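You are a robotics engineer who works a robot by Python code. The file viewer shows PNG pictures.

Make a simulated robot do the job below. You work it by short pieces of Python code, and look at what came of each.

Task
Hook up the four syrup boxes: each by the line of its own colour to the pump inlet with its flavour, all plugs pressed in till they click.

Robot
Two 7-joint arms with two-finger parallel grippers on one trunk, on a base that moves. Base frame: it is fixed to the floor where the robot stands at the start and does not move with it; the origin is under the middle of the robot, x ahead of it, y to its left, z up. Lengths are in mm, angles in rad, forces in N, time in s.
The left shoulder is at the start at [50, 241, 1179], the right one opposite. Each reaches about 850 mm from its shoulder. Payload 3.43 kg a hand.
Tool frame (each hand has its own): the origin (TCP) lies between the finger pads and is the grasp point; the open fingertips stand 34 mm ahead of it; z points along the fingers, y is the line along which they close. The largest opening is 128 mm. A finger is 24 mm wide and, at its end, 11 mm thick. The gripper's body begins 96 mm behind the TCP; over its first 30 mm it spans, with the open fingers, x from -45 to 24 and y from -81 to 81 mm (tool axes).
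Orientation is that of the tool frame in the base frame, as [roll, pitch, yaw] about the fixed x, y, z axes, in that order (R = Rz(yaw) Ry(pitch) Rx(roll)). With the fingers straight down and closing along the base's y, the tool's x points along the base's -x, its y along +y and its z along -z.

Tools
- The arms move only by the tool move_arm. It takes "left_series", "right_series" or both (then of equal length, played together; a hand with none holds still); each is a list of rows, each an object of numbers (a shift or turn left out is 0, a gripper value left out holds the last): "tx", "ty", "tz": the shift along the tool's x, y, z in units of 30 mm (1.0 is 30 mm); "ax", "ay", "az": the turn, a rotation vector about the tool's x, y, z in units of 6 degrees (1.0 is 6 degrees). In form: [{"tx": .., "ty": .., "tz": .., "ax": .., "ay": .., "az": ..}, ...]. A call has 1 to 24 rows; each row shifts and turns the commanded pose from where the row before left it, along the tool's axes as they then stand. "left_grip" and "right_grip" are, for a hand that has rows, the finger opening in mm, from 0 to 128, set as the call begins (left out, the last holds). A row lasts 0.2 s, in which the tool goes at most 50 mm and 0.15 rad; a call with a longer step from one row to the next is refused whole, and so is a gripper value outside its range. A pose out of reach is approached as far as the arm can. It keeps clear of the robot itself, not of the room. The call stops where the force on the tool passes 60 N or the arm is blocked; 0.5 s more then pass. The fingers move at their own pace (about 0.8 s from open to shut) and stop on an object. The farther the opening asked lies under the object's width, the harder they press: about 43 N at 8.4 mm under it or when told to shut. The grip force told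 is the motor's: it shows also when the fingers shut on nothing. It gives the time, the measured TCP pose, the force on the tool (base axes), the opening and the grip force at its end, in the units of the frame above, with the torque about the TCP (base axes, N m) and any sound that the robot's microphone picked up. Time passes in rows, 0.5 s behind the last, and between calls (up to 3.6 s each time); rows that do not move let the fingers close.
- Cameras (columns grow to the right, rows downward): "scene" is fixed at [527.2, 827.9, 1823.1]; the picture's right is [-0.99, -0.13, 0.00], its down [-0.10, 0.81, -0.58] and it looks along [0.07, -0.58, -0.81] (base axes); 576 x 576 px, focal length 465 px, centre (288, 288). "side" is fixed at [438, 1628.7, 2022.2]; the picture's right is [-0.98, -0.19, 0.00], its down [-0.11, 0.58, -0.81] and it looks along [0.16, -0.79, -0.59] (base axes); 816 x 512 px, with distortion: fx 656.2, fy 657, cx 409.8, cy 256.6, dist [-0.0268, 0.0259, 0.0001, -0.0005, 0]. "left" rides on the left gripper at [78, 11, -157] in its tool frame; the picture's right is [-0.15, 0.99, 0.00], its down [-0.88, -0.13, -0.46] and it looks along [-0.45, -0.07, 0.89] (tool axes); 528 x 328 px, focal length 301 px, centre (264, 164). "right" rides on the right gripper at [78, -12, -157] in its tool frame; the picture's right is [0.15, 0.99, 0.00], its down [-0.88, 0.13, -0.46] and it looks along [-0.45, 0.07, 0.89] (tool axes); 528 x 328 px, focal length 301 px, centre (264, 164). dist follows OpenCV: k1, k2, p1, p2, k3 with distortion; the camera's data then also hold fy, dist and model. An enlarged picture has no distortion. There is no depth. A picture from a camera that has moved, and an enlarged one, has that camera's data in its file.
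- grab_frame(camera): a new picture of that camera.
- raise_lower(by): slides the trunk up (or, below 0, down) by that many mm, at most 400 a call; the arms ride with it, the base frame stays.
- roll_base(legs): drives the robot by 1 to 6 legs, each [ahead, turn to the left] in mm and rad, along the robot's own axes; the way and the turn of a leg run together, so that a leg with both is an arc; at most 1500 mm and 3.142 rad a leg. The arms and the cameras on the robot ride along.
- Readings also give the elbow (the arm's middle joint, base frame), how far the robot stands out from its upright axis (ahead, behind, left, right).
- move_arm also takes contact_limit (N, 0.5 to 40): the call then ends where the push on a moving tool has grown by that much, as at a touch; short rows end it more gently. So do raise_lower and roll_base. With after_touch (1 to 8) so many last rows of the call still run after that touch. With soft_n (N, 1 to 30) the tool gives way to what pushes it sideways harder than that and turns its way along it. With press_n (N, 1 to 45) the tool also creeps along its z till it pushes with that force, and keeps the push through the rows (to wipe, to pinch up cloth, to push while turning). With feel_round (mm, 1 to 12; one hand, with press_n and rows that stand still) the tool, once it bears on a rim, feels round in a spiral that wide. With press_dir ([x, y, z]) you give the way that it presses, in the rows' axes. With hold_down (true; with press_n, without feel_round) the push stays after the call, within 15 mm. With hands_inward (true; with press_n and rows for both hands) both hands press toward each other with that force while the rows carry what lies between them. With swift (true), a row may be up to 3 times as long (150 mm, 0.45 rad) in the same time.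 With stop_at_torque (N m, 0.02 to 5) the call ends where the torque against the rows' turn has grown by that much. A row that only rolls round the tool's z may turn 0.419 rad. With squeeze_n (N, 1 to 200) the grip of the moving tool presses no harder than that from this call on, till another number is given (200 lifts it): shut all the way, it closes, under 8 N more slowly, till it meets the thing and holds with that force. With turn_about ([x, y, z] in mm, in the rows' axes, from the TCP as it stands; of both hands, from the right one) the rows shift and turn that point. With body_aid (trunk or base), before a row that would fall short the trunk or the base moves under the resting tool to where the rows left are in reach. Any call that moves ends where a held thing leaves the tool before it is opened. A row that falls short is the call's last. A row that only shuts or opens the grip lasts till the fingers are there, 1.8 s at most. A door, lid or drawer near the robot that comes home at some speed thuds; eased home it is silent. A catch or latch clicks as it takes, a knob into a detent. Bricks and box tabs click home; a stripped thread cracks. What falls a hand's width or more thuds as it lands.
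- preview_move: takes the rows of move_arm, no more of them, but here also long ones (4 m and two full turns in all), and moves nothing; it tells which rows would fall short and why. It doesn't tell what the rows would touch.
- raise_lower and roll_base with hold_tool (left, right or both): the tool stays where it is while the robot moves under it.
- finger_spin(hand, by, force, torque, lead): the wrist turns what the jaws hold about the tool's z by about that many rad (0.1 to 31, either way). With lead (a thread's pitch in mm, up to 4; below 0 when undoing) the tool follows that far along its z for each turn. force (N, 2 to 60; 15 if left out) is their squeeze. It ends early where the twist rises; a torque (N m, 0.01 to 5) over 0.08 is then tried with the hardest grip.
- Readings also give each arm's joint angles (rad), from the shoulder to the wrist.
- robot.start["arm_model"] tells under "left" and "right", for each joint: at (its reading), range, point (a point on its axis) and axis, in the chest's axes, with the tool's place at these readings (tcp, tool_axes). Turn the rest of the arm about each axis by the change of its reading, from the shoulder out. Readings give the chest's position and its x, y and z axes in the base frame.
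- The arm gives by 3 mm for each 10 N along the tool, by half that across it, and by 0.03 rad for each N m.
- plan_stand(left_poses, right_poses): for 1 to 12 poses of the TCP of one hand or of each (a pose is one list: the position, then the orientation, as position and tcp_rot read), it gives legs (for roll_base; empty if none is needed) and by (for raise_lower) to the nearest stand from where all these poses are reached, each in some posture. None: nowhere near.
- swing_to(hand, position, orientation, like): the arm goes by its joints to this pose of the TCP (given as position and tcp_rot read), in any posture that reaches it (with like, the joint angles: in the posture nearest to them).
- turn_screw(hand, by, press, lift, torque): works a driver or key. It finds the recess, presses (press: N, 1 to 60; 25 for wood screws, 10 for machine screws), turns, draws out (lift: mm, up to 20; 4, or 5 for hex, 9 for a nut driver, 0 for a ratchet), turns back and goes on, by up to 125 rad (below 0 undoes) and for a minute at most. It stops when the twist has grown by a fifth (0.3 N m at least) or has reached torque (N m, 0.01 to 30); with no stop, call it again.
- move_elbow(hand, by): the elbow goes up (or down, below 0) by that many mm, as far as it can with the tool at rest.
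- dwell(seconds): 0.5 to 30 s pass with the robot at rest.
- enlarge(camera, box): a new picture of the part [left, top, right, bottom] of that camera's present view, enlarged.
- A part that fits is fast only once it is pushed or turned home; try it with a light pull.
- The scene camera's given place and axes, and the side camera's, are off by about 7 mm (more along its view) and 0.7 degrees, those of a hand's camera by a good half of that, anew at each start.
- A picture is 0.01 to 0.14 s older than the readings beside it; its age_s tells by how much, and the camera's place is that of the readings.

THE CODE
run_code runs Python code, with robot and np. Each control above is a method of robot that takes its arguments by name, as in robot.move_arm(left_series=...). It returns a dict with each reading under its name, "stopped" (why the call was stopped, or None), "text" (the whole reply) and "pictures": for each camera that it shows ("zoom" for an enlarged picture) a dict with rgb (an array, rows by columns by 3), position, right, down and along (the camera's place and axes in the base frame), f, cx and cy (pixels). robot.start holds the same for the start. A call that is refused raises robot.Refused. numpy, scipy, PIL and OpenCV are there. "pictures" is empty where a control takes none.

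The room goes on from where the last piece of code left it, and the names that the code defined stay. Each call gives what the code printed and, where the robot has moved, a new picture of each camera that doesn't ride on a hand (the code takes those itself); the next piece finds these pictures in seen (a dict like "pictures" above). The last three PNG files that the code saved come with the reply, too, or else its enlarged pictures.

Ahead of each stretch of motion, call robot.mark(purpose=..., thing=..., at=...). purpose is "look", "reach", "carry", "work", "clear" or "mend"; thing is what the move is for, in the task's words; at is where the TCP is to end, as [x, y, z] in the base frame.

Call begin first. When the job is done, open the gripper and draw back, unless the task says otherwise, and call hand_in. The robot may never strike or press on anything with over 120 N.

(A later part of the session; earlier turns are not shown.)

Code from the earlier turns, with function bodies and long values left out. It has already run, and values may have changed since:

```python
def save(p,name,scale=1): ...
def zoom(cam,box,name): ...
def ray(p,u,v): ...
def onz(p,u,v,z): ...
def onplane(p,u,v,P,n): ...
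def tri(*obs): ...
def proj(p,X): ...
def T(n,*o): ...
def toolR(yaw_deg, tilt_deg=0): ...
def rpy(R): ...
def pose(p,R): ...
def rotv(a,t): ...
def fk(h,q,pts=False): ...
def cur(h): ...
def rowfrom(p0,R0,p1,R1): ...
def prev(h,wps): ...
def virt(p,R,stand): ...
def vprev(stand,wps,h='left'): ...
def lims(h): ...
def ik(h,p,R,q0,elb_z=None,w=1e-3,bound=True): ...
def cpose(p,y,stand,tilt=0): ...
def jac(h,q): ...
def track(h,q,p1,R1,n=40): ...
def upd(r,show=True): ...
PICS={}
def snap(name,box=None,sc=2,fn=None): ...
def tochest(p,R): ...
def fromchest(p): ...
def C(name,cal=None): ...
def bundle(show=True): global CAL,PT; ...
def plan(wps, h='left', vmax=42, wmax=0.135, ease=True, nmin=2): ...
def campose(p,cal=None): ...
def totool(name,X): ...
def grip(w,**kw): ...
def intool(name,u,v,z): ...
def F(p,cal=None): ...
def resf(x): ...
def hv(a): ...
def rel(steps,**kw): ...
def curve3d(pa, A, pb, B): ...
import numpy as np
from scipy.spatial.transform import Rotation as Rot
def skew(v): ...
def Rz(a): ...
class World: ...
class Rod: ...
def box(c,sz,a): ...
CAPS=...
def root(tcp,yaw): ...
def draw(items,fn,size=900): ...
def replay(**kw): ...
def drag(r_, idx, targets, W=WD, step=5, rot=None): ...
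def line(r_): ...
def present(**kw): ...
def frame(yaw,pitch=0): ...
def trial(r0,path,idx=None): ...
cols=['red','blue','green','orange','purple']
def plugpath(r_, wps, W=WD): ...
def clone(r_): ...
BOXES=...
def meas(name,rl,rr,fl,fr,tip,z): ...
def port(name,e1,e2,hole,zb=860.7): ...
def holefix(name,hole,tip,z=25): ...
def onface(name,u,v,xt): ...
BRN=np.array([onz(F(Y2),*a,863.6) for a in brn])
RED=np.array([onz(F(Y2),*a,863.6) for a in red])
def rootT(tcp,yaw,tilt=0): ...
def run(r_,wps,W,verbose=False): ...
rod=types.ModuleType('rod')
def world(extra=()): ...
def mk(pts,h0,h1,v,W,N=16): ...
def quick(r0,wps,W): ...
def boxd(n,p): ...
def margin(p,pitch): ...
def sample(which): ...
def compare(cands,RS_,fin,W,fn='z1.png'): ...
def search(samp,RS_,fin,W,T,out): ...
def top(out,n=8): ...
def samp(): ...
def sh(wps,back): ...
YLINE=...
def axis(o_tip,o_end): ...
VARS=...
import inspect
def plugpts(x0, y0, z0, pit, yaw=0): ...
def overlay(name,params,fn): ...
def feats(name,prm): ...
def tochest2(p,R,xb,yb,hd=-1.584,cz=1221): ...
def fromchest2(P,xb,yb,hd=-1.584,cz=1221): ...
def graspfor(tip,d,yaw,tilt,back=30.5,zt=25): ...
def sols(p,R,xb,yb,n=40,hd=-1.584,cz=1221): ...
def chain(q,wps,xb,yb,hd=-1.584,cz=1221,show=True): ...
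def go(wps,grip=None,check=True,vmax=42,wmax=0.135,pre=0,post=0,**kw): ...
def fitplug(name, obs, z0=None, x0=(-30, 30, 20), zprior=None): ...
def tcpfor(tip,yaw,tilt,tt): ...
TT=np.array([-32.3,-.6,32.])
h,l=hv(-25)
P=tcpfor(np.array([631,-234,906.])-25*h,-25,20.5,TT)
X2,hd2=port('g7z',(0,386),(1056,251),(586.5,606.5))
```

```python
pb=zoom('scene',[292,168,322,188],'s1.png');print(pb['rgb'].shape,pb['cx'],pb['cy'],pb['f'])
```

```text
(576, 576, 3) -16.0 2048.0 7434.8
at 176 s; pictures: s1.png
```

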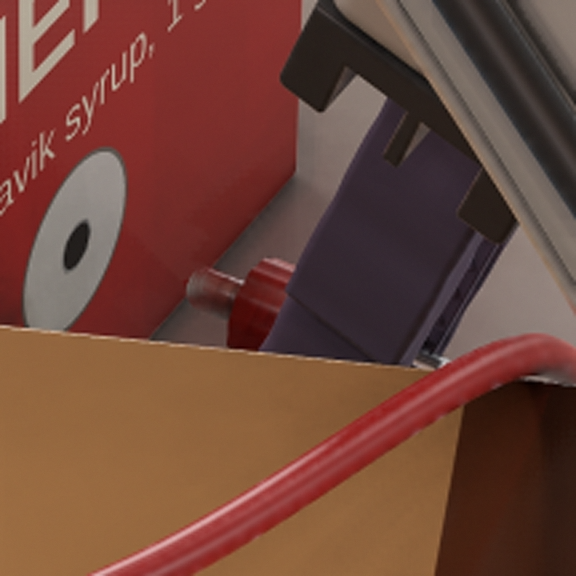

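```python
H,e1=tri((F(pb),76,245),(C('g7z'),586.5,606.5));T,e2=tri((F(pb),205,287),(C('g7z'),552,453))
print(H,e1,T,e2);h,l=hv(-25.15);dd=H-T;print('ahead %.1f left %.1f up %.1f'%(dd@h,dd@l,dd[2]))
print('sphere centre in tool',totool('g7z',T))
# with the hole fixed by the hand camera (box foot edge), correct the scene picture's offset
off=proj(F(pb),X2)-np.array([76,245]);print(off)
T2,e2=tri((F(pb),205+off[0],287+off[1]),(C('g7z'),552,453));print(T2,e2,totool('g7z',T2));dd=X2-T2;print('ahead %.1f left %.1f up %.1f'%(dd@h,dd@l,dd[2]))
_,_,Rt,tp=campose(PICS['g7z']);print(tp,cur('left')[0], tp+Rt@np.array([-30.85+4*np.cos(.4),-.6,32.58-4*np.sin(.4)]))
```

```text
[ 630.32 -233.61  904.11] [0.7, 0.7] [ 605.16 -223.    905.42] [1.0, 1.0]
ahead 27.3 left 1.1 up -1.3
sphere centre in tool [-30.77  -0.74  32.33]
[4.74 7.12]
[ 604.44 -222.34  905.32] [0.3, 0.3] [-29.85  -0.45  32.1 ]
ahead 27.1 left 1.1 up -1.2
[ 569.31 -205.06  925.04] [ 569.  -204.7  924.8] [ 601.75 -221.24  905.39]
at 176 s; pictures: none, as the robot has not moved
```

```python
TT=np.array([-33.5,-.5,33.6])
P=tcpfor(X2-3*h+[0,0,-0.4],-25.15,23.5,TT);print(P)
r=go([(P,-25.15,23.5)],vmax=10)
snap('g8z',[215,115,335,205],2,'h2.png');pb=zoom('scene',[292,168,322,188],'s1.png')
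p,R=cur('left');dd=X2-(p+R@TT);print('ahead %.1f left %.1f up %.1f'%(dd@h,dd@l,dd[2]))
```

```text
[ 587.   -212.36  921.14]
t 177.5 stop None L [587.3, -211.6, 921.3] [3.138, 0.415, 2.706] F [-0.8, 1.6, 2.3] Tq [0.14, 0.09, -0.11] w 17.6 36.8
   q [-1.115, 2.491, 0.503, 1.501, 1.593, -0.96, 1.894] elb [590.0, 46.5, 1316.5] base [165.1, 329.9, -1.56] chest [162.5, 328.6, 1223.4]
   * left joints allow a turn about the tool's z of [4.887, -1.047]
   * stops so far 1
ahead 3.0 left -1.1 up 0.0
at 177 s; pictures: scene, side, h2.png, s1.png
```

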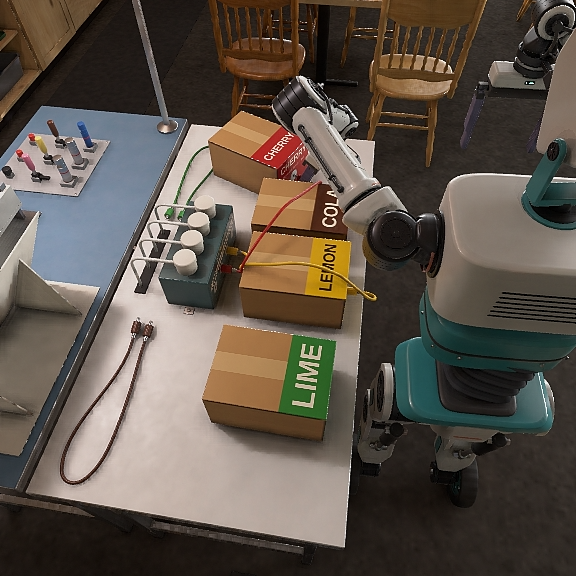

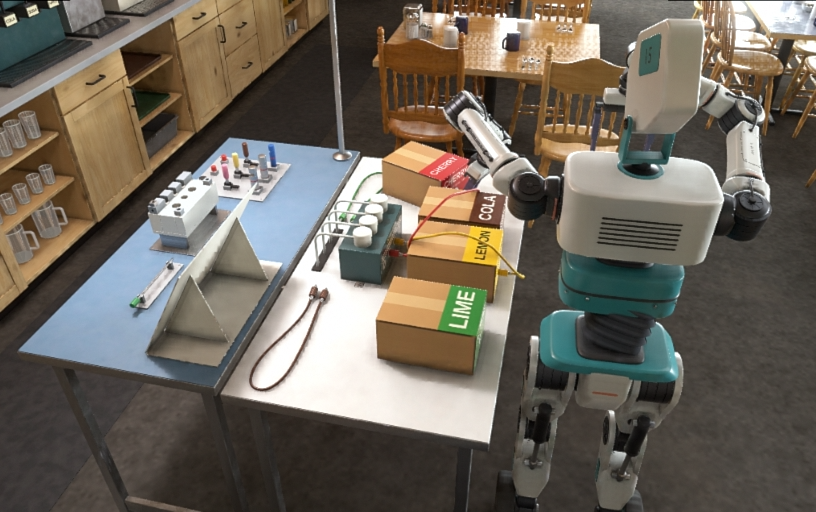

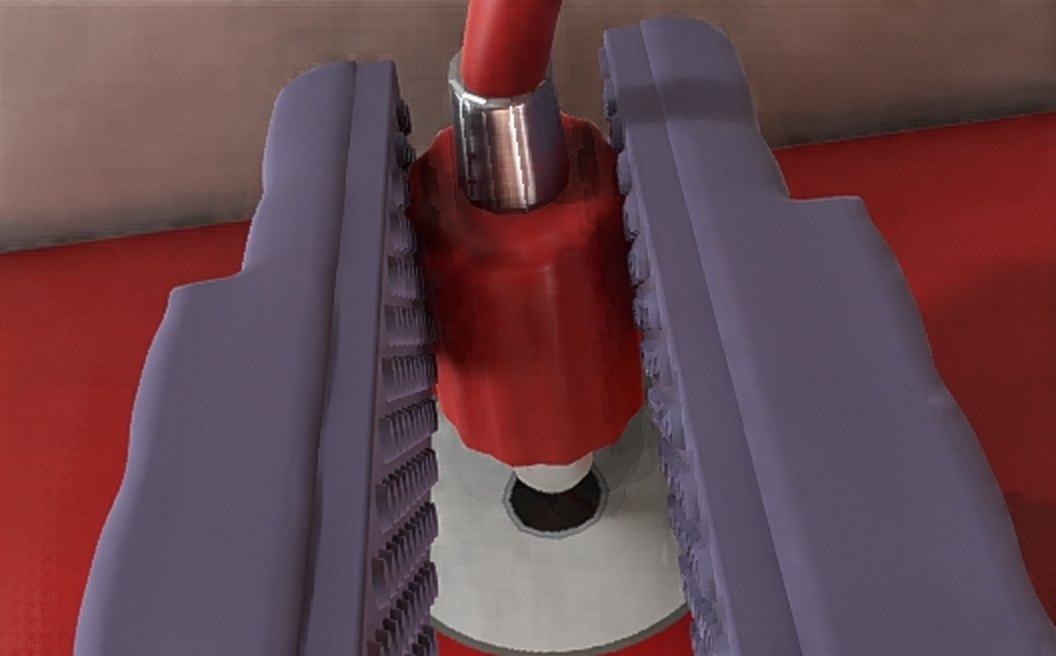

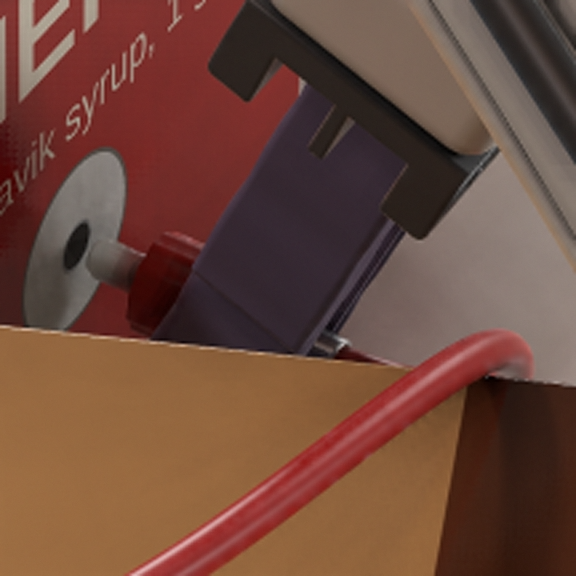

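```python
H,e1=tri((F(pb),76+off[0],245+off[1]),(C('g8z'),555.5,497));T,e2=tri((F(pb),106+off[0],259+off[1]),(C('g8z'),552,453))
dd=H-T;print(H,e1,e2,'ahead %.1f left %.1f up %.1f'%(dd@h,dd@l,dd[2]))
def push(yaw,n,step=2.2,lat=0,up=0,lim=22):
    h,l=hv(yaw);p,R=cur('left')
    st=[R.T@(0.3*h+lat*l+np.array([0,0,up]))]+[R.T@(step*h)]*n
    return rel(st,contact_limit=lim)
```

```text
[ 629.41 -232.24  904.4 ] [0.2, 0.2] [0.3, 0.3] ahead 6.7 left -0.2 up 0.3
at 177 s; pictures: none, as the robot has not moved
```

```python
p,R=cur('left');print(prev('left',[(p+30*h,R)])['text'][:300])
robot.mark(purpose='work',thing='second red plug into the cherry box port',at=[601,-218,921])
r=push(-25.15,13,lat=-0.2,up=-0.1,lim=20)
snap('g9z',[215,115,335,205],2,'h2.png');pb=zoom('scene',[292,168,322,188],'s1.png')
```

```text
every row is in reach
t 180.9 stop stopped in row 14 (left hand): the force on the tool changed by as much as was asked; the commanded pose now lies on the row's line, as far along as the tool got L [602.5, -219.7, 922.1] [-3.14, 0.396, 2.702] F [-3.8, -1.0, 3.0] Tq [0.03, 0.17, -0.13] w 17.6 37.1
   q [-1.129, 2.461, 0.515, 1.443, 1.625, -0.949, 1.801] elb [593.3, 53.2, 1313.7] base [165.2, 329.8, -1.56] chest [162.0, 328.2, 1223.4]
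   * left joints allow a turn about the tool's z of [4.712, -1.222]
   * heard snap
   * stops so far 1
   * stopped in row 14 (left hand) the force on the tool changed by as much as was asked; the commanded pose now lies on the row's line, as far along as the tool got
at 181 s; pictures: scene, side, h2.png, s1.png
```

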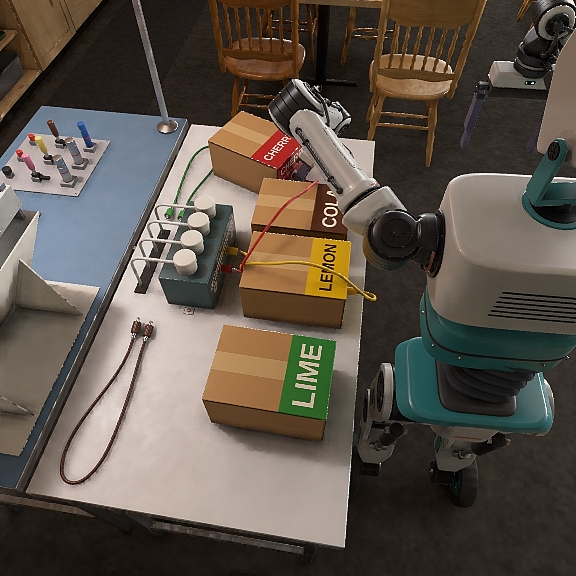

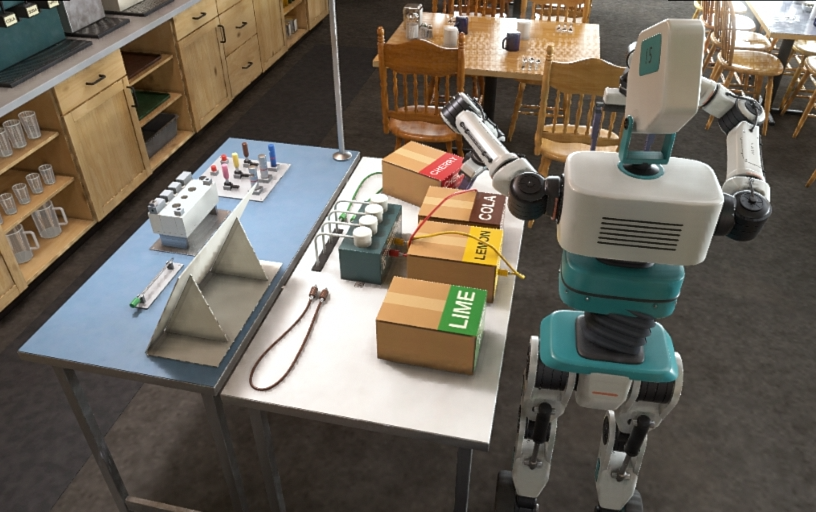

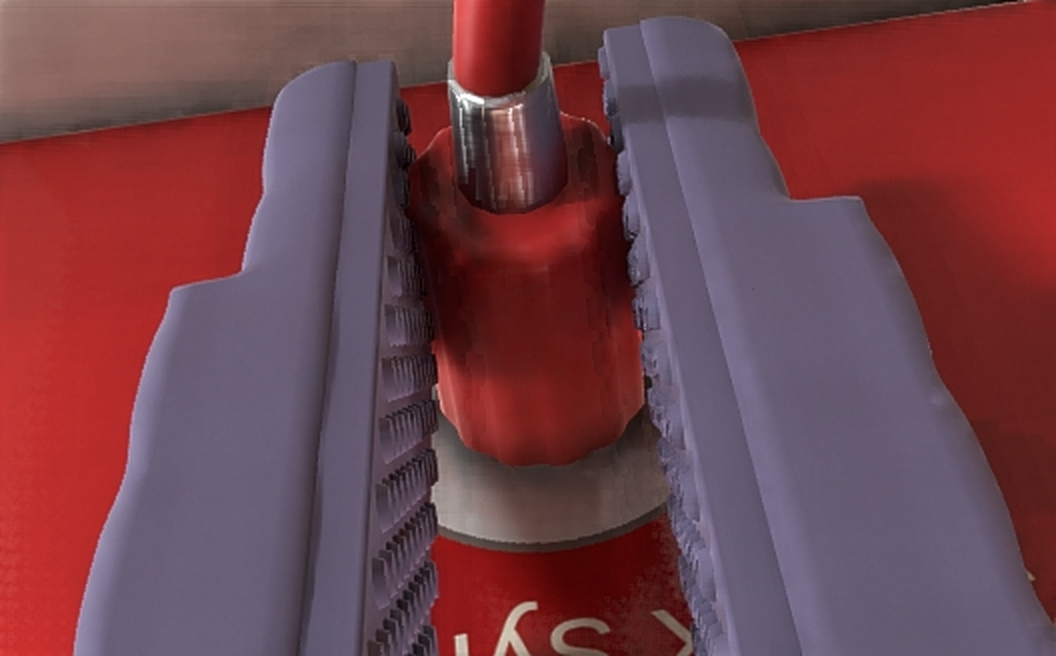

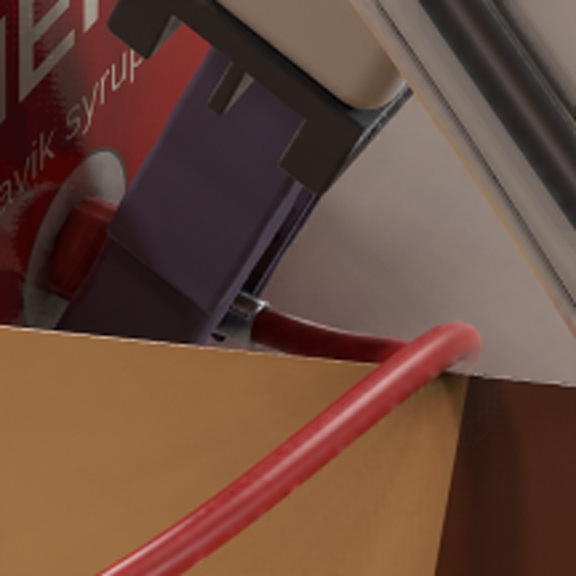

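```python
robot.mark(purpose='work',thing='light pull on the red plug in the cherry box',at=[601,-219,922])
p,R=cur('left');r=rel([R.T@(-3*h),R.T@(-3*h),(0,0,0),(0,0,0)])
snap('g10z',[215,115,335,205],2,'h2.png')
print(VARS,BOXES);print([k for k in dir(rod) if not k.startswith('__')])
```

```text
t 181.8 stop None L [603.4, -220.3, 921.4] [-3.137, 0.42, 2.705] F [6.1, -7.5, 1.6] Tq [-0.07, 0.02, -0.27] w 17.6 36.4
   q [-1.122, 2.471, 0.503, 1.464, 1.592, -0.946, 1.848] elb [594.3, 52.2, 1314.1] base [165.2, 329.9, -1.56] chest [163.4, 327.9, 1223.3]
   * left_mean force [4.77, -6.09, 0.99]
   * right_mean force [-0.81, -0.02, 0.11]
   * left joints allow a turn about the tool's z of [4.712, -1.047]
   * stops so far 1
[{'EI': 8500.0, 'w': 0.0006, 'wp': 0.2, 'mu': 0.6, 'My': None}, {'EI': 8500.0, 'w': 0.0007, 'wp': 0.22, 'mu': 0.8, 'My': 130.0}, {'EI': 8500.0, 'w': 0.0006, 'wp': 0.2, 'mu': 0.5, 'My': 70.0}, {'EI': 8500.0, 'w': 0.0006, 'wp': 0.2, 'mu': 0.6, 'My': 35.0}, {'EI': 5000.0, 'w': 0.0006, 'wp': 0.15, 'mu': 0.6, 'My': 50.0}] {'table': (array([720., 110., 810.]), array([307.5, 597.5,  50. ]), np.float64(-0.026179938779914945)), 'blue': (array([1400.,  110.,  810.]), array([350. , 597.5,  50. ]), np.float64(-0.026179938779914945)), 'lemon': (array([579., 163., 925.]), array([118.,  82.,  65.]), np.float64(-0.031415926535897934)), 'cola': (array([587., -24., 925.]), array([118.,  82.,  65.]), np.float64(-0.010471975511965976)), 'lime': (array([600., 434., 925.]), array([118.,  84.,  65.]), np.float64(-0.041887902047863905)), 'cherry': (array([ 739., -283.,  925.]), array([118.,  83.,  65.]), np.float64(-0.4363323129985824)), 'pump': (array([832., 100., 917.]), array([ 60. , 127. ,  56.5]), np.float64(-0.041887902047863905)), 'plate': (array([972.,  96., 862.]), array([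 14. , 117.5,   3. ]), np.float64(-0.041887902047863905))}
['CubicSpline', 'Rod', 'Rot', 'Rz', 'World', 'np', 'skew']
at 182 s; pictures: scene, side, h2.png
```

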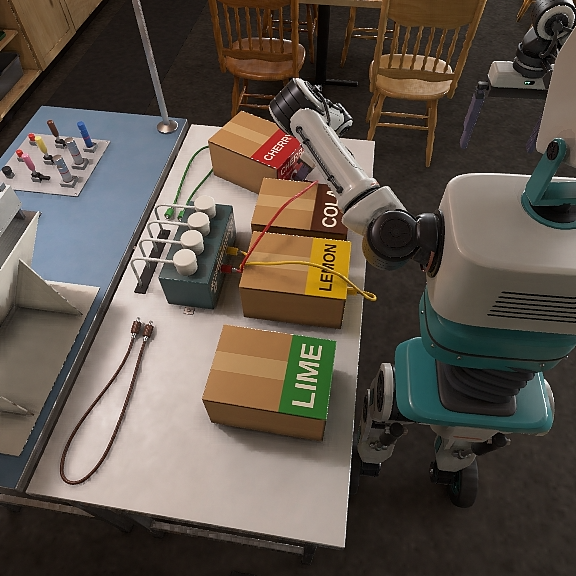

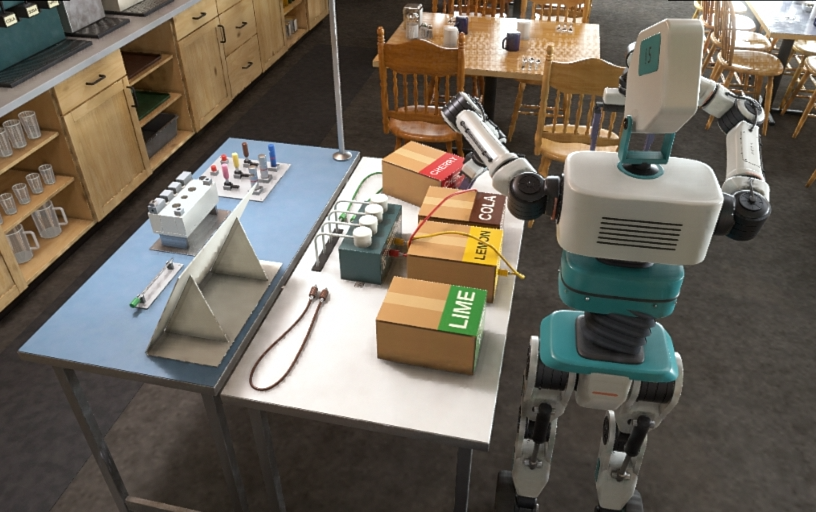

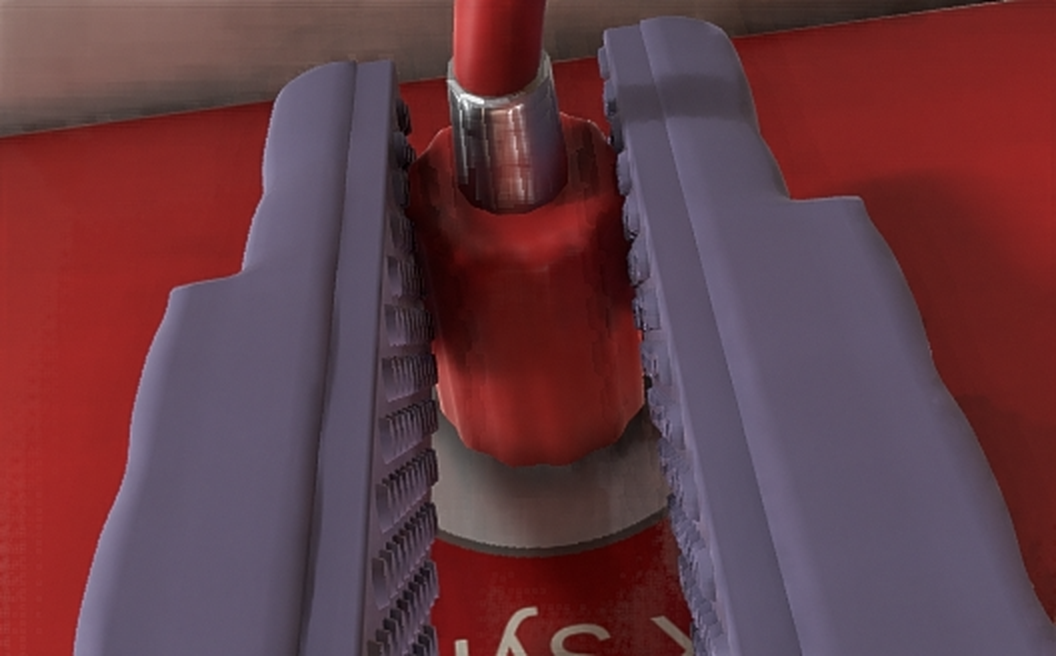

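```python
import time
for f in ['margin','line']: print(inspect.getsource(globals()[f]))
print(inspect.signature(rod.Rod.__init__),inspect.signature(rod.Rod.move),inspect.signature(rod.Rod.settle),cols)
print(np.array(BRN).round(),len(CAPS))
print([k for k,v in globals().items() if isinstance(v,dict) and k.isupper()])
```

```text
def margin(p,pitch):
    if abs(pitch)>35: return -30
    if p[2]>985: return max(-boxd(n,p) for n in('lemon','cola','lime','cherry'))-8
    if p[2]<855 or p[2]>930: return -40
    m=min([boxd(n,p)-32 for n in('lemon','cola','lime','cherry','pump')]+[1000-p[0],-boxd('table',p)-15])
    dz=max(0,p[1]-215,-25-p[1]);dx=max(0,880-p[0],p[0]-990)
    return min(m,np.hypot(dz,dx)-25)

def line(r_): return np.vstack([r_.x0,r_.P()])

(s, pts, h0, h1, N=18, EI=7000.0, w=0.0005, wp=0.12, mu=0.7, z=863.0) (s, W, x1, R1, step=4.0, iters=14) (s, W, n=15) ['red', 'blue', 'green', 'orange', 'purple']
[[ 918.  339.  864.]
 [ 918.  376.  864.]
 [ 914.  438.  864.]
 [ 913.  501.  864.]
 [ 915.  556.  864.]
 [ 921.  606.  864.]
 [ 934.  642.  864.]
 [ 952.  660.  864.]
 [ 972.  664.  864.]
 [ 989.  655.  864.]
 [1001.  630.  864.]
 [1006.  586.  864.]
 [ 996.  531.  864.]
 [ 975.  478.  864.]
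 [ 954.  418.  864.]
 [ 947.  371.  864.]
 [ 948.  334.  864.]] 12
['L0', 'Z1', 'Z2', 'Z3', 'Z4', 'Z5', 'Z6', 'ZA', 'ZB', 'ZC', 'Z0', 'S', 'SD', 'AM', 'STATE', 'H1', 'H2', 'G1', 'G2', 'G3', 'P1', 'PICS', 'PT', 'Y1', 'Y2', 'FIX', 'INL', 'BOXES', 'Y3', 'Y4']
at 182 s; pictures: none, as the robot has not moved
```

```python
RLINE=np.array([[731,134,905],[704,150,915],[705,165,960],[705,150,1010],[680,60,1060],[620,-40,1040],[540,-110,1010],[535,-170,940],[594,-216,905.]])
Wb=world([YLINE,RLINE,np.array([[771,72,905],[729,74,905.]]),np.array([[773,133,905],[731,134,905.]])])
B=np.array(BRN)
t0=time.time()
RSb={'B':[mk(B,88,-92,v,Wb) for v in VARS],'A':[mk(B[::-1],90,-92,v,Wb) for v in VARS]}
print(time.time()-t0)
fin=[((738,28,940),-78),((735,16,930),-35),((737,13,930),-2.4),((751,12.5,930),-2.4)]
cands={'B low':('B',[((917,320,896),-92),((900,320,940),-92),((760,290,1020),-88),((742,150,1025),-82),((740,30,1020),-78)]),
       'A low':('A',[((949,315,896),-91),((930,315,950),-91),((760,290,1020),-88),((742,150,1025),-82),((740,30,1020),-78)]),
       'B high':('B',[((917,320,896),-92),((900,320,1050),-92),((800,250,1200),-88),((742,100,1180),-82),((740,30,1050),-78)]),
       'A high':('A',[((949,315,896),-91),((930,315,1050),-91),((800,250,1200),-88),((742,100,1180),-82),((740,30,1050),-78)])}
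compare(cands,RSb,fin,Wb);print(time.time()-t0)
```

```text
0.92159104347229
B low red:  | [969, 173, 874] y-41 p0 m-25 | [955, 189, 875] y-35 p-7 m-25 | [1031, 150, 869] y-26 p0 m-31 | [909, 267, 872] y13 p-16 m12 | [956, 133, 876] y-66 p-7 m-25
A low blue:  | [1015, 280, 873] y16 p-25 m-14 | [893, 241, 870] y-51 p6 m-15 | [976, 168, 875] y-37 p1 m-25 | [895, 234, 870] y-2 p0 m-22 | [906, 230, 870] y-43 p1 m-21
B high green:  | [1015, 285, 872] y19 p-17 m-15 | [994, 222, 871] y-3 p-12 m-16 | [1029, 151, 870] y-24 p-16 m-28 | [1011, 155, 870] y-32 p0 m-10 | [1029, 177, 869] y-17 p-5 m-28
A high orange:  | [967, 108, 876] y-64 p-10 m-25 | [899, 234, 871] y-3 p-10 m-22 | [949, 195, 873] y-33 p-2 m-25 | [947, 201, 871] y-28 p1 m-25 | [903, 234, 870] y-1 p-5 m-21
97.47540330886841
at 182 s; pictures: z1.png
```

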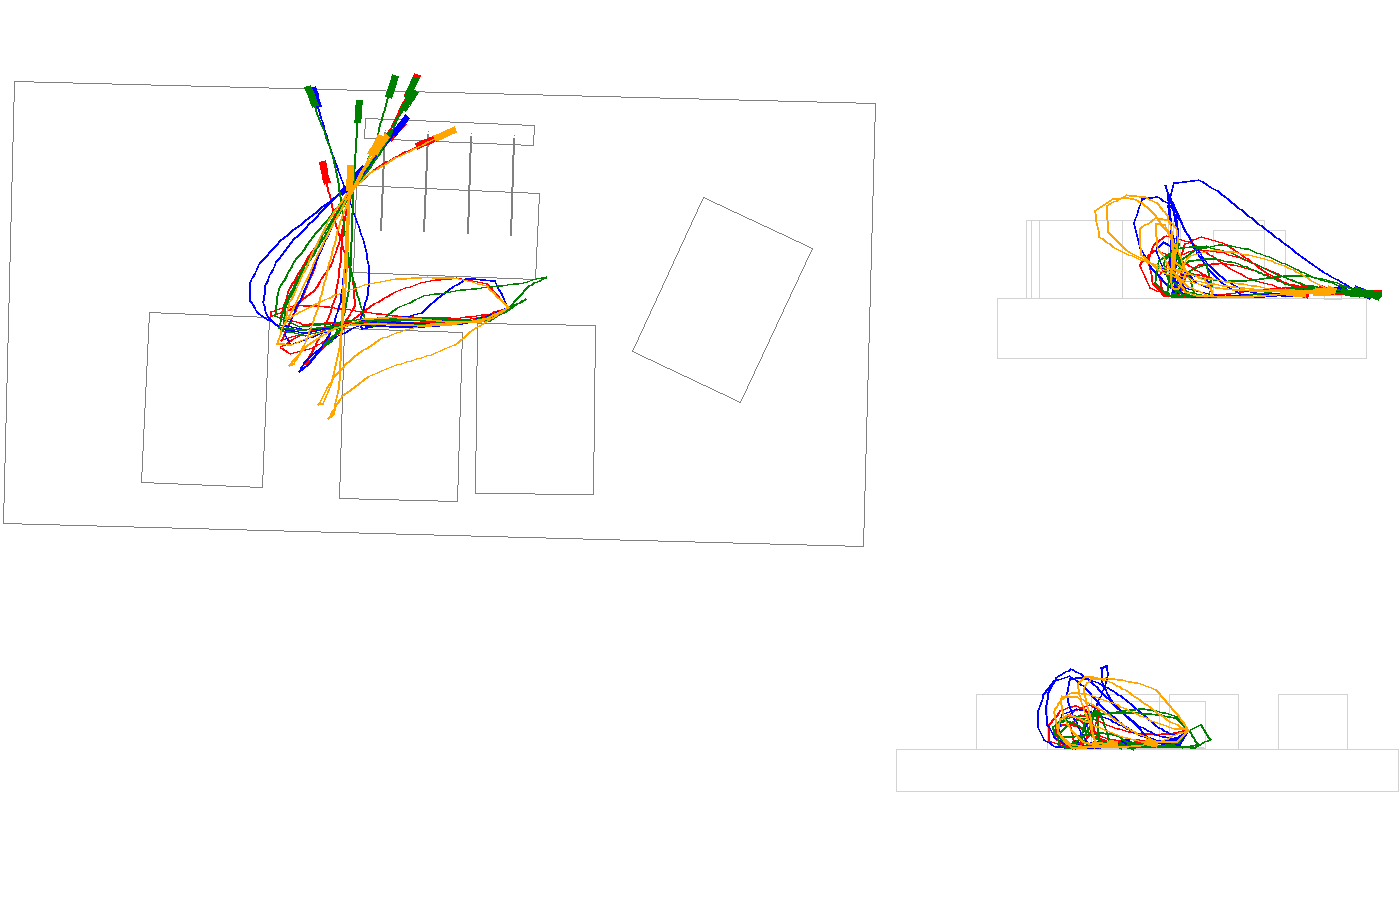

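```python
import os
print(os.cpu_count())
r0=RSb['B'][0];print({k:(np.shape(v) if hasattr(v,'shape') else v) for k,v in r0.__dict__.items()})
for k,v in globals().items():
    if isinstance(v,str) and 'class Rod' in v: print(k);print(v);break
for n in ['e3z','e4','e5','e6']:
    p=PICS[n];R=p['R'];print(n,p['tcp'],np.degrees(np.arctan2(-R[1,0],-R[0,0])),np.degrees(np.arcsin(-R[2,0])))
print(np.array(RED).round())
```

```text
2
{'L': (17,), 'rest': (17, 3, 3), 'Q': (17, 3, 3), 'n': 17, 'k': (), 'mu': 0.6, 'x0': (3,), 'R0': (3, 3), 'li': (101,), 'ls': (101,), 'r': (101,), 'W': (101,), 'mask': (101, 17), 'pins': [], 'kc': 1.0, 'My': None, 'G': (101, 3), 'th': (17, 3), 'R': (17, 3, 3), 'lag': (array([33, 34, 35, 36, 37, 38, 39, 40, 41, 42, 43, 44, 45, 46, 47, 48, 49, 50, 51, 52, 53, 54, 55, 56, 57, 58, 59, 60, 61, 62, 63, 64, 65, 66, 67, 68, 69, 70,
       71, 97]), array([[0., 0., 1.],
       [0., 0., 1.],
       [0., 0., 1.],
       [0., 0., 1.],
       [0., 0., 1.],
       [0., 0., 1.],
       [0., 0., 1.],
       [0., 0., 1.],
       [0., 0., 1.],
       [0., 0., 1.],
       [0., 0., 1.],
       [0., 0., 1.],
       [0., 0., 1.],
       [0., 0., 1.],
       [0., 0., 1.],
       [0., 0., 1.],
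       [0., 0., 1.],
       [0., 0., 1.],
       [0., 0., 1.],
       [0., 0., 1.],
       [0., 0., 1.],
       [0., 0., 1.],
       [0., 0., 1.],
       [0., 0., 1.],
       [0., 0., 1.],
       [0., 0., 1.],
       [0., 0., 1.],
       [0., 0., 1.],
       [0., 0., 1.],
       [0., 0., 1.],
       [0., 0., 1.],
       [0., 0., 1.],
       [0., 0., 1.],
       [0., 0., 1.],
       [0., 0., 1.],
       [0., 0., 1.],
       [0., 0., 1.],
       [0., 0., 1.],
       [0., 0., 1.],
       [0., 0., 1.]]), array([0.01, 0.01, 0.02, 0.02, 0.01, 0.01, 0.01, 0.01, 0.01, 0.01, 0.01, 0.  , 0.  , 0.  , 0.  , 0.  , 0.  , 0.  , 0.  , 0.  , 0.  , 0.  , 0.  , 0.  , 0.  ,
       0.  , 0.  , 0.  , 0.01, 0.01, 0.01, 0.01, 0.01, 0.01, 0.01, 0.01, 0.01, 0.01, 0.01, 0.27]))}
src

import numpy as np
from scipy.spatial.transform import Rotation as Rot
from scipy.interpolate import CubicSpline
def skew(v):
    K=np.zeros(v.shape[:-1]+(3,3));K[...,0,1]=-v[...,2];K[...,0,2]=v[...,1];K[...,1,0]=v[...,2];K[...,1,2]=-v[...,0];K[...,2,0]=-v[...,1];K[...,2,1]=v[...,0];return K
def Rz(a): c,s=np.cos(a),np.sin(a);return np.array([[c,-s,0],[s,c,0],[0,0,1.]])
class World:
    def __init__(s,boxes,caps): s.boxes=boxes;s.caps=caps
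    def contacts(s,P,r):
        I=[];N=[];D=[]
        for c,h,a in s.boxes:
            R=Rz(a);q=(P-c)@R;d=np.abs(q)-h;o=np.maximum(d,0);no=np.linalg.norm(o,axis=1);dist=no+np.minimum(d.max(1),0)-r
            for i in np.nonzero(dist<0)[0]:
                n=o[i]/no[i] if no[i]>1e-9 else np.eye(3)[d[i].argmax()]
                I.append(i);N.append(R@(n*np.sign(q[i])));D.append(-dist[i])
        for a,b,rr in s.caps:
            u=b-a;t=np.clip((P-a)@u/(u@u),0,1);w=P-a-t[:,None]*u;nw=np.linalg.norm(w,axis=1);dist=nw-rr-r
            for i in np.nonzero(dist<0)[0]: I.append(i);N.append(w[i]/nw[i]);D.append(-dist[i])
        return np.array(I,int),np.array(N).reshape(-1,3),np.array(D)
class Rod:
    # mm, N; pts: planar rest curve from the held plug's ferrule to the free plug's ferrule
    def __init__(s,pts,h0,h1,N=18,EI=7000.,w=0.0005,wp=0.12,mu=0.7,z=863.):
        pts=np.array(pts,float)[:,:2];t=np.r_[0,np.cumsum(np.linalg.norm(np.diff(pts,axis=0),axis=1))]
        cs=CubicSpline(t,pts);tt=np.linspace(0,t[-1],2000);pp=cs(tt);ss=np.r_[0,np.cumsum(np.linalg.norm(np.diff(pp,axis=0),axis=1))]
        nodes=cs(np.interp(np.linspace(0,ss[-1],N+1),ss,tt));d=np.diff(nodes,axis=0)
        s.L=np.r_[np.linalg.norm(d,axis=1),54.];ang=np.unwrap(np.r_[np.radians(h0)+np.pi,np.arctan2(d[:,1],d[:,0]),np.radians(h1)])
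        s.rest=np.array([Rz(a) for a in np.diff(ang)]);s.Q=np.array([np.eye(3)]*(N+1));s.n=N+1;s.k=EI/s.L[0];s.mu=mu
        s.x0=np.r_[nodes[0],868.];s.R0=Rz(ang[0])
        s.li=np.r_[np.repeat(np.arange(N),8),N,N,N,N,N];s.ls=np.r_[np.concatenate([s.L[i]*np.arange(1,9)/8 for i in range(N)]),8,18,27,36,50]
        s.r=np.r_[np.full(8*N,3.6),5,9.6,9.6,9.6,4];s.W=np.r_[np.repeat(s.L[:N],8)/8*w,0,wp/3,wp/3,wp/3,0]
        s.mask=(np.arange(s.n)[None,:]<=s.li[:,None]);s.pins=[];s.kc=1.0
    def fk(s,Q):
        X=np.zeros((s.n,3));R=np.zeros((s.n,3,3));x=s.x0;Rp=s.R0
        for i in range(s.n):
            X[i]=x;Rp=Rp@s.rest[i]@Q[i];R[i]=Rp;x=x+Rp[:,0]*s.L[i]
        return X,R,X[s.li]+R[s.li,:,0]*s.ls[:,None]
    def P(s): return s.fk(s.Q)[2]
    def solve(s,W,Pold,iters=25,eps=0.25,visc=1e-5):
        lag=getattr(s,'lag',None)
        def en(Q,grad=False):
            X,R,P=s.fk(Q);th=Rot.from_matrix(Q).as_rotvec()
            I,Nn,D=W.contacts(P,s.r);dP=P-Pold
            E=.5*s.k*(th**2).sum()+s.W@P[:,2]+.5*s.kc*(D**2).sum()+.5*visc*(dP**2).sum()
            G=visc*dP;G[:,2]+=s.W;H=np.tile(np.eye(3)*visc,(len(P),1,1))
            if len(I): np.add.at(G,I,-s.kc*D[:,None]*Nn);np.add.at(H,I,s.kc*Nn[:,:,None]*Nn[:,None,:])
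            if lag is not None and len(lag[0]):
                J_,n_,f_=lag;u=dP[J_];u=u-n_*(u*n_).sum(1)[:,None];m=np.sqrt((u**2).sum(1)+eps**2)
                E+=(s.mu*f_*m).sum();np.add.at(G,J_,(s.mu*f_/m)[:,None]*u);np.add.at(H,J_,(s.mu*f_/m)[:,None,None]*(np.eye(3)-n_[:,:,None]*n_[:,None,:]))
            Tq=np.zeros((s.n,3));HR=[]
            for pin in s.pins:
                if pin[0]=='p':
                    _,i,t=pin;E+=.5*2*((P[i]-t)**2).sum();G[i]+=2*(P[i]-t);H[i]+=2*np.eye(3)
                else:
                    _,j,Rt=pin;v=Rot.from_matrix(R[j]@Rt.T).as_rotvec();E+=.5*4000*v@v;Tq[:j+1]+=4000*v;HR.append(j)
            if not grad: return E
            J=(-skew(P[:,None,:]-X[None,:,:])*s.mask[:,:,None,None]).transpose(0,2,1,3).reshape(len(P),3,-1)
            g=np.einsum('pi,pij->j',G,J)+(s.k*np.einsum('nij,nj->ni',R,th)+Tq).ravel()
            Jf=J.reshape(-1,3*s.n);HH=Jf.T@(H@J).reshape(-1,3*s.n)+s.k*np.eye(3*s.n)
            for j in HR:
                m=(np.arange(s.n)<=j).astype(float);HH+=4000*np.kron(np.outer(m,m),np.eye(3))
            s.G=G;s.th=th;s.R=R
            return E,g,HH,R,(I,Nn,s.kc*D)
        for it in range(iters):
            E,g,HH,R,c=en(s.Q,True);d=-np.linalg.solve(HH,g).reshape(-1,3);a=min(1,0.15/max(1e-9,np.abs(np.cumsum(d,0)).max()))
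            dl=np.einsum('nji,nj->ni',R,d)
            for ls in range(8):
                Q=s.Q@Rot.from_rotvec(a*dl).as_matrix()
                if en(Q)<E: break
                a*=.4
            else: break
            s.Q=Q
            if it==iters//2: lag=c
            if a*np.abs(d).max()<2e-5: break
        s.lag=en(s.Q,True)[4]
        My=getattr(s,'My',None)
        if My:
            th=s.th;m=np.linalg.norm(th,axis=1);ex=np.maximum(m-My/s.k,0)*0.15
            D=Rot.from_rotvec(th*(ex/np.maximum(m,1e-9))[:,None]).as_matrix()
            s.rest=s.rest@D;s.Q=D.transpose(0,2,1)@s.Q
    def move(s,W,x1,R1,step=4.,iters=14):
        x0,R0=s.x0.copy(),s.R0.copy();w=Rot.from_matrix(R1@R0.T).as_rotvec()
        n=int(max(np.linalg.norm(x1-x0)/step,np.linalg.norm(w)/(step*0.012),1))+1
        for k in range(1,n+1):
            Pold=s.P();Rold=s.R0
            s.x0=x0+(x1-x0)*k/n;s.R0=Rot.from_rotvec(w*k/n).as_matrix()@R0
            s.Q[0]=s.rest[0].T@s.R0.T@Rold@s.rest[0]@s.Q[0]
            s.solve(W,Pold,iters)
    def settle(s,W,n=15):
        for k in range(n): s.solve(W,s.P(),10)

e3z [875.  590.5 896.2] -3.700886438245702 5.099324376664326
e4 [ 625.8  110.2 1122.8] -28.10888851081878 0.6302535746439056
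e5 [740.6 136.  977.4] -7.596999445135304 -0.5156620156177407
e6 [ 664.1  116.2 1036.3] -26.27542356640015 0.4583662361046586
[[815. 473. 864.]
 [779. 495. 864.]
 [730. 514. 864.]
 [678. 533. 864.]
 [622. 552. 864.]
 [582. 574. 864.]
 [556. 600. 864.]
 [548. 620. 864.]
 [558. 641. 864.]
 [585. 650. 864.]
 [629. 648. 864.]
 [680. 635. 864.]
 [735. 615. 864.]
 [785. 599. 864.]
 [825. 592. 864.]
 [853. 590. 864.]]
at 182 s; pictures: none, as the robot has not moved
```

```python
def mk2(pts,h0,h1,v,W,frac=1.,N=16):
    v=dict(v);My=v.pop('My');r_=rod.Rod(pts,h0,h1,N=N,**v);r_.My=My;r_.x0[2]=870
    for i in range(r_.n):
        w=Rot.from_matrix(r_.rest[i]).as_rotvec();r_.rest[i]=Rot.from_rotvec(w*frac).as_matrix();r_.Q[i]=Rot.from_rotvec(w*(1-frac)).as_matrix()
    r_.settle(W,1) if frac==1 else None
    return r_
print(np.degrees([Rot.from_matrix(m).as_rotvec()[2] for m in RSb['B'][0].rest]).round())
RSb={'B':[mk(B,-92,-92,v,Wb) for v in VARS],'A':[mk(B[::-1],-91,-92,v,Wb) for v in VARS]}
print(np.degrees([Rot.from_matrix(m).as_rotvec()[2] for m in RSb['B'][0].rest]).round())
Wr=world([YLINE]);Rr=np.array(RED)[::-1]
redpath=[((875,590,896),-3.7),((860,560,990),-6),((740,350,1120),-18),((626,110,1123),-28),((730,134,1040),-12),((740,136,977),-8),((700,125,1050),-20),((664,116,1036),-26)]
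items=[]
for (v,fr),c in zip([(VARS[0],1),(VARS[0],.6),(VARS[2],1),(VARS[3],1),(VARS[4],1)],cols):
    r_=mk2(Rr,-3.7,-30,v,Wr,fr);r1,p,y,pt=quick(r_,redpath,Wr);print(c,p.round(),round(y),round(pt));items.append((line(r1),c))
draw(items,'z1.png')
save(PICS['e4'],'h1.png',2)
```

```text
[-178.    4.   -1.   -3.   -2.   -3.  -13.  -43.  -75.  -35.  -16.  -10.   -3.    3.    8.   11.   -3.]
[  2.   4.  -1.  -3.  -2.  -3. -13. -43. -75. -35. -16. -10.  -3.   3.   8.  11.  -3.]
red [699. 663. 875.] 74 -30
blue [524. 685. 875.] 107 -30
green [601. 682. 871.] 117 -11
orange [797. 645. 872.] 36 -18
purple [781. 694. 872.] 60 -19
at 182 s; pictures: z1.png, h1.png
```

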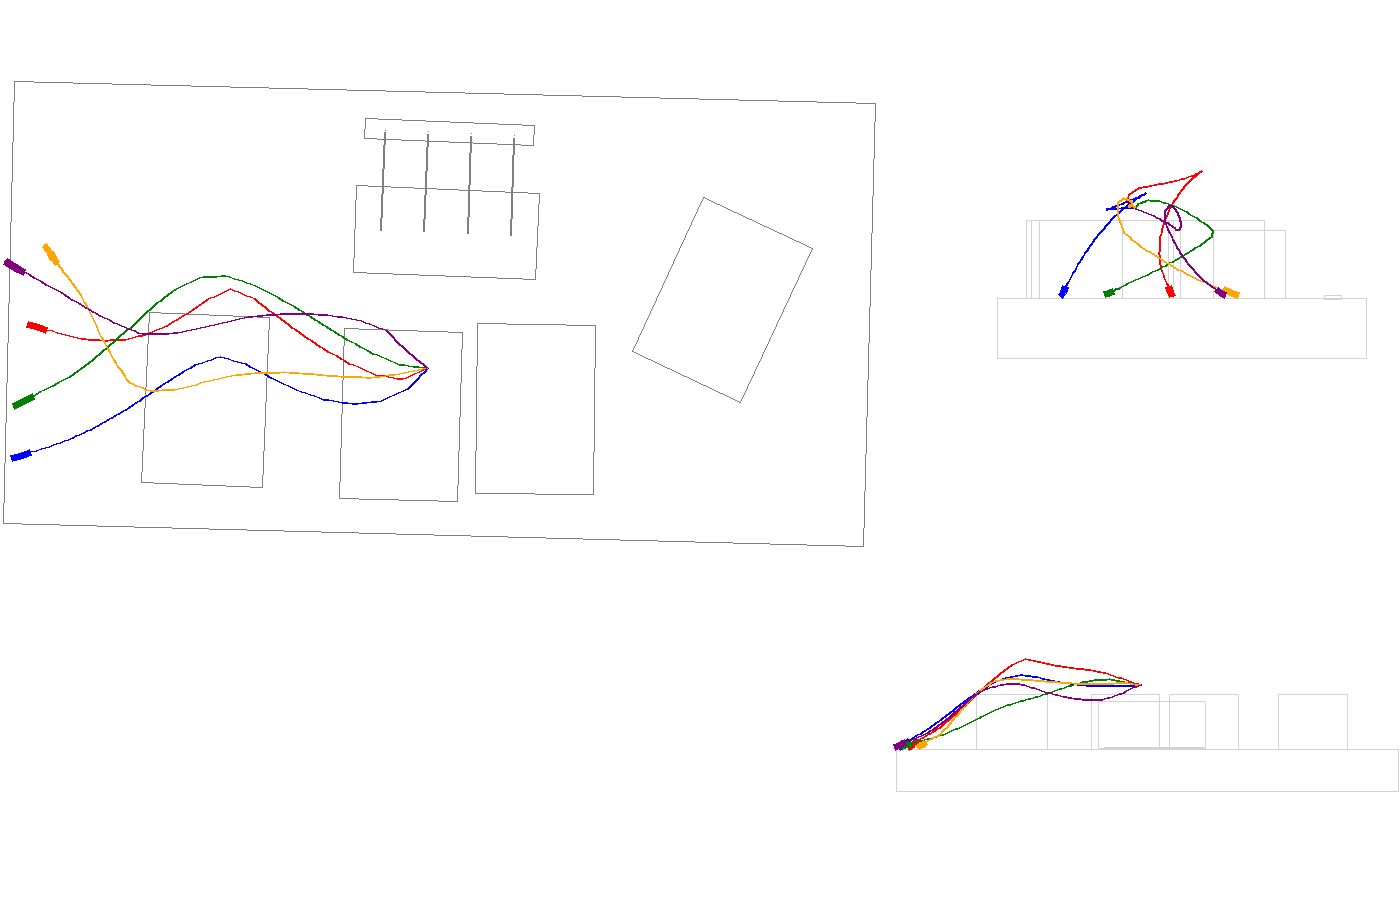

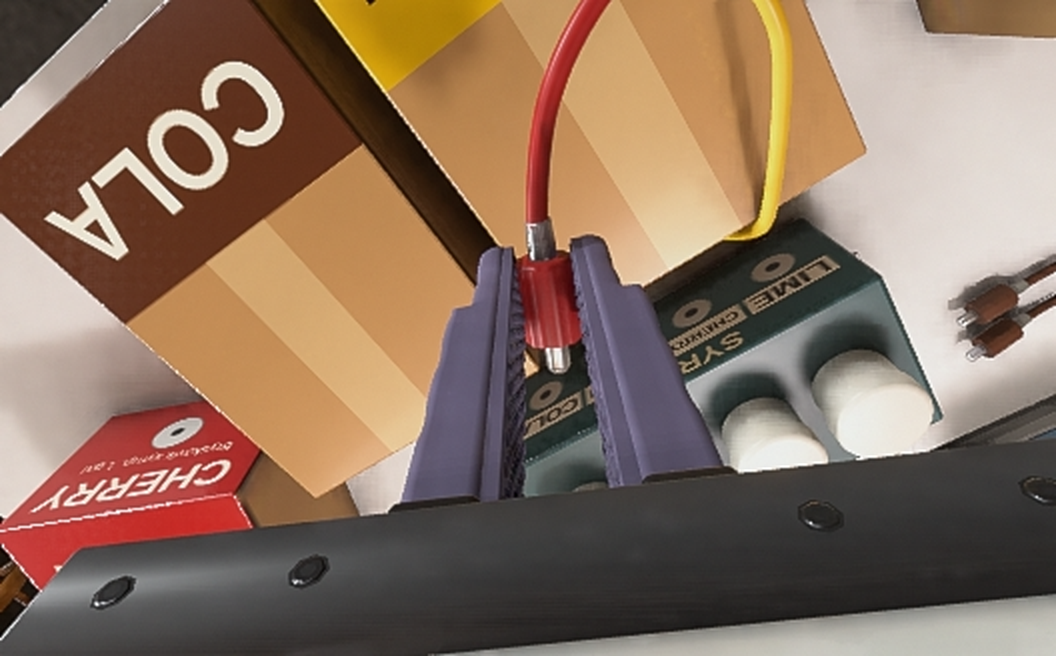

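```python
VS=[(VARS[0],1),(VARS[0],.6),(VARS[1],1),(VARS[2],1),(VARS[2],.7)]
RSb={'B':[mk2(B,-92,-92,v,Wb,fr) for v,fr in VS],'A':[mk2(B[::-1],-91,-92,v,Wb,fr) for v,fr in VS]}
t0=time.time()
cands={'B low':('B',[((917,320,896),-92),((900,320,940),-92),((760,290,1020),-88),((742,150,1025),-82),((740,30,1020),-78)]),
       'A low':('A',[((949,315,896),-91),((930,315,950),-91),((760,290,1020),-88),((742,150,1025),-82),((740,30,1020),-78)]),
       'B high':('B',[((917,320,896),-92),((900,320,1050),-92),((800,250,1200),-88),((742,100,1180),-82),((740,30,1050),-78)]),
       'A high':('A',[((949,315,896),-91),((930,315,1050),-91),((800,250,1200),-88),((742,100,1180),-82),((740,30,1050),-78)])}
compare(cands,RSb,fin,Wb);print(time.time()-t0)
```

```text
B low red:  | [952, 223, 871] y-5 p-8 m-16 | [1094, 255, 870] y-14 p1 m-93 | [958, 113, 874] y-63 p4 m-25 | [946, 210, 870] y-20 p-3 m-25 | [1104, 349, 870] y9 p0 m-103
A low blue:  | [891, 240, 869] y-41 p-1 m-16 | [708, 222, 869] y-90 p-2 m-22 | [849, 245, 870] y-43 p6 m-13 | [958, 223, 870] y-5 p0 m-16 | [706, 133, 870] y-88 p4 m-21
B high green:  | [1016, 203, 870] y-7 p-6 m-15 | [1082, 290, 870] y-9 p1 m-81 | [947, 200, 870] y-31 p0 m-25 | [947, 200, 870] y-31 p0 m-25 | [1055, 176, 869] y-27 p1 m-54
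A high orange:  | [899, 234, 870] y-2 p2 m-22 | [894, 270, 869] y-43 p-2 m13 | [860, 236, 869] y-4 p0 m-21 | [915, 230, 870] y-2 p1 m-13 | [860, 247, 871] y-50 p-10 m-11
76.98454856872559
at 182 s; pictures: z1.png
```

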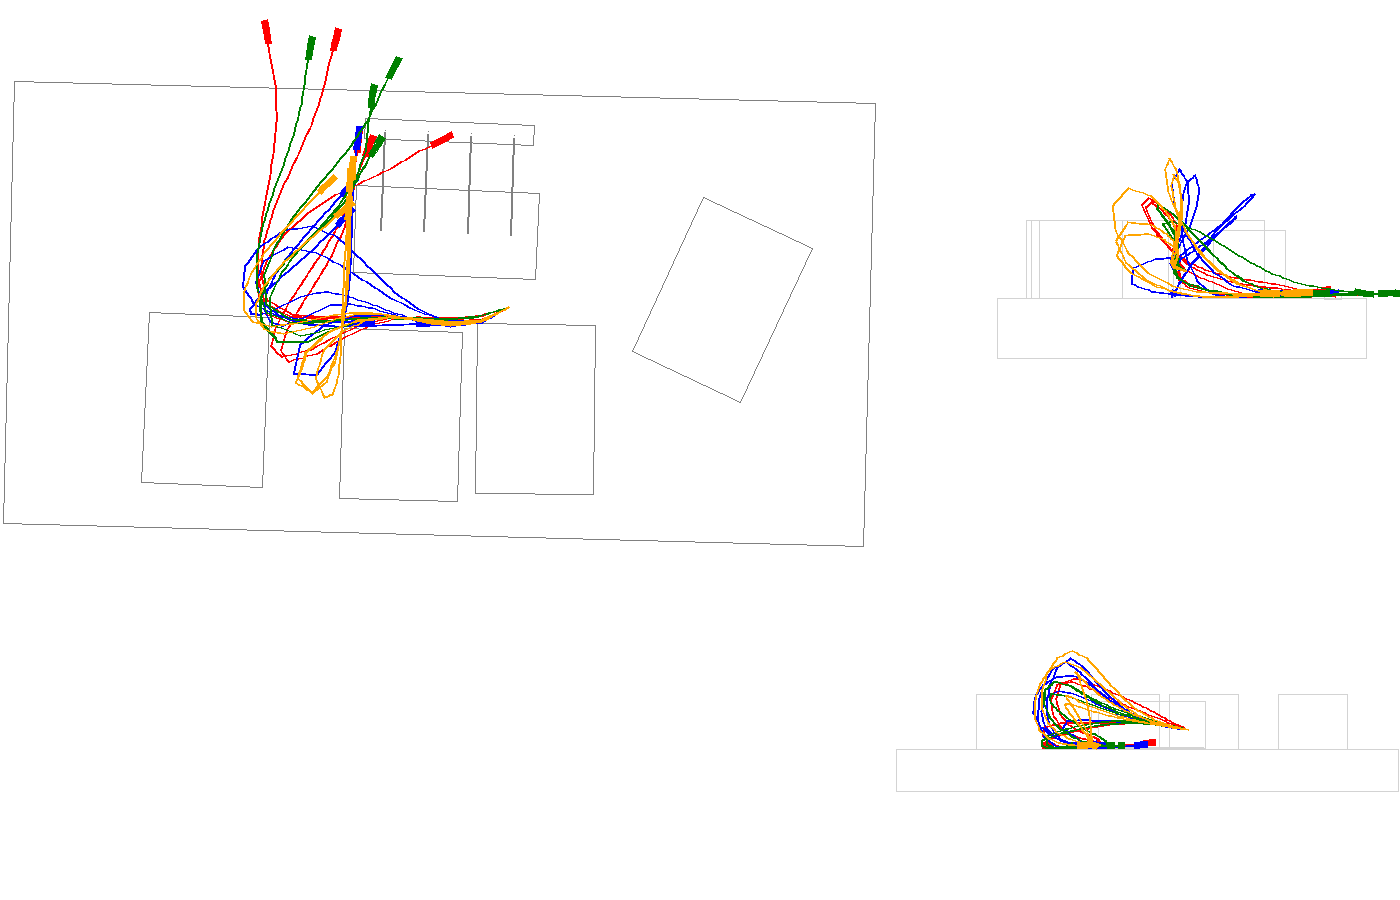

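```python
t0=time.time()
tail=[((742,100,1100),-80),((740,30,1020),-78)]
cands={'A swing':('A',[((949,315,896),-91),((950,330,960),-85),((930,450,1080),-20),((760,300,1150),-25)]+tail),
       'A backhigh':('A',[((949,315,896),-91),((940,330,1000),-91),((820,520,1350),-80),((760,280,1250),-75)]+tail),
       'B backhigh':('B',[((917,320,896),-92),((910,330,1000),-91),((780,520,1350),-80),((740,280,1250),-75)]+tail),
       'A side':('A',[((949,315,896),-91),((930,330,1000),-85),((600,450,1200),-60),((660,220,1200),-65)]+tail),
       'B side':('B',[((917,320,896),-92),((900,330,1000),-85),((560,450,1200),-60),((640,220,1200),-65)]+tail)}
compare(cands,RSb,fin,Wb);print(time.time()-t0)
```

```text
A swing red:  | [908, 234, 870] y-1 p1 m-18 | [923, 315, 870] y-29 p-5 m62 | [942, 289, 870] y14 p0 m46 | [957, 223, 870] y-5 p0 m-16 | [961, 266, 869] y-24 p0 m25
A backhigh blue:  | [901, 234, 870] y-2 p2 m-21 | [828, 364, 877] y-25 p-35 m-30 | [896, 325, 870] y26 p1 m68 | [907, 234, 870] y-1 p1 m-18 | [818, 293, 874] y-49 p-27 m33
B backhigh green:  | [1026, 284, 870] y10 p-8 m-25 | [844, 663, 870] y80 p-3 m26 | [972, 261, 870] y9 p-6 m20 | [947, 198, 870] y-33 p0 m-25 | [1012, 518, 870] y42 p-6 m-11
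A side orange:  | [508, 604, 969] y125 p-13 m-40 | [787, 303, 874] y-62 p-27 m42 | [888, 276, 870] y11 p2 m19 | [565, 651, 904] y114 p-34 m45 | [707, 257, 873] y-101 p-24 m-14
B side purple:  | [385, 520, 869] y133 p-38 m-30 | [722, 681, 887] y88 p-36 m-30 | [798, 557, 871] y-1 p-10 m55 | [577, 677, 899] y111 p-29 m18 | [340, 382, 797] y162 p-39 m-30
138.27161717414856
at 182 s; pictures: z1.png
```

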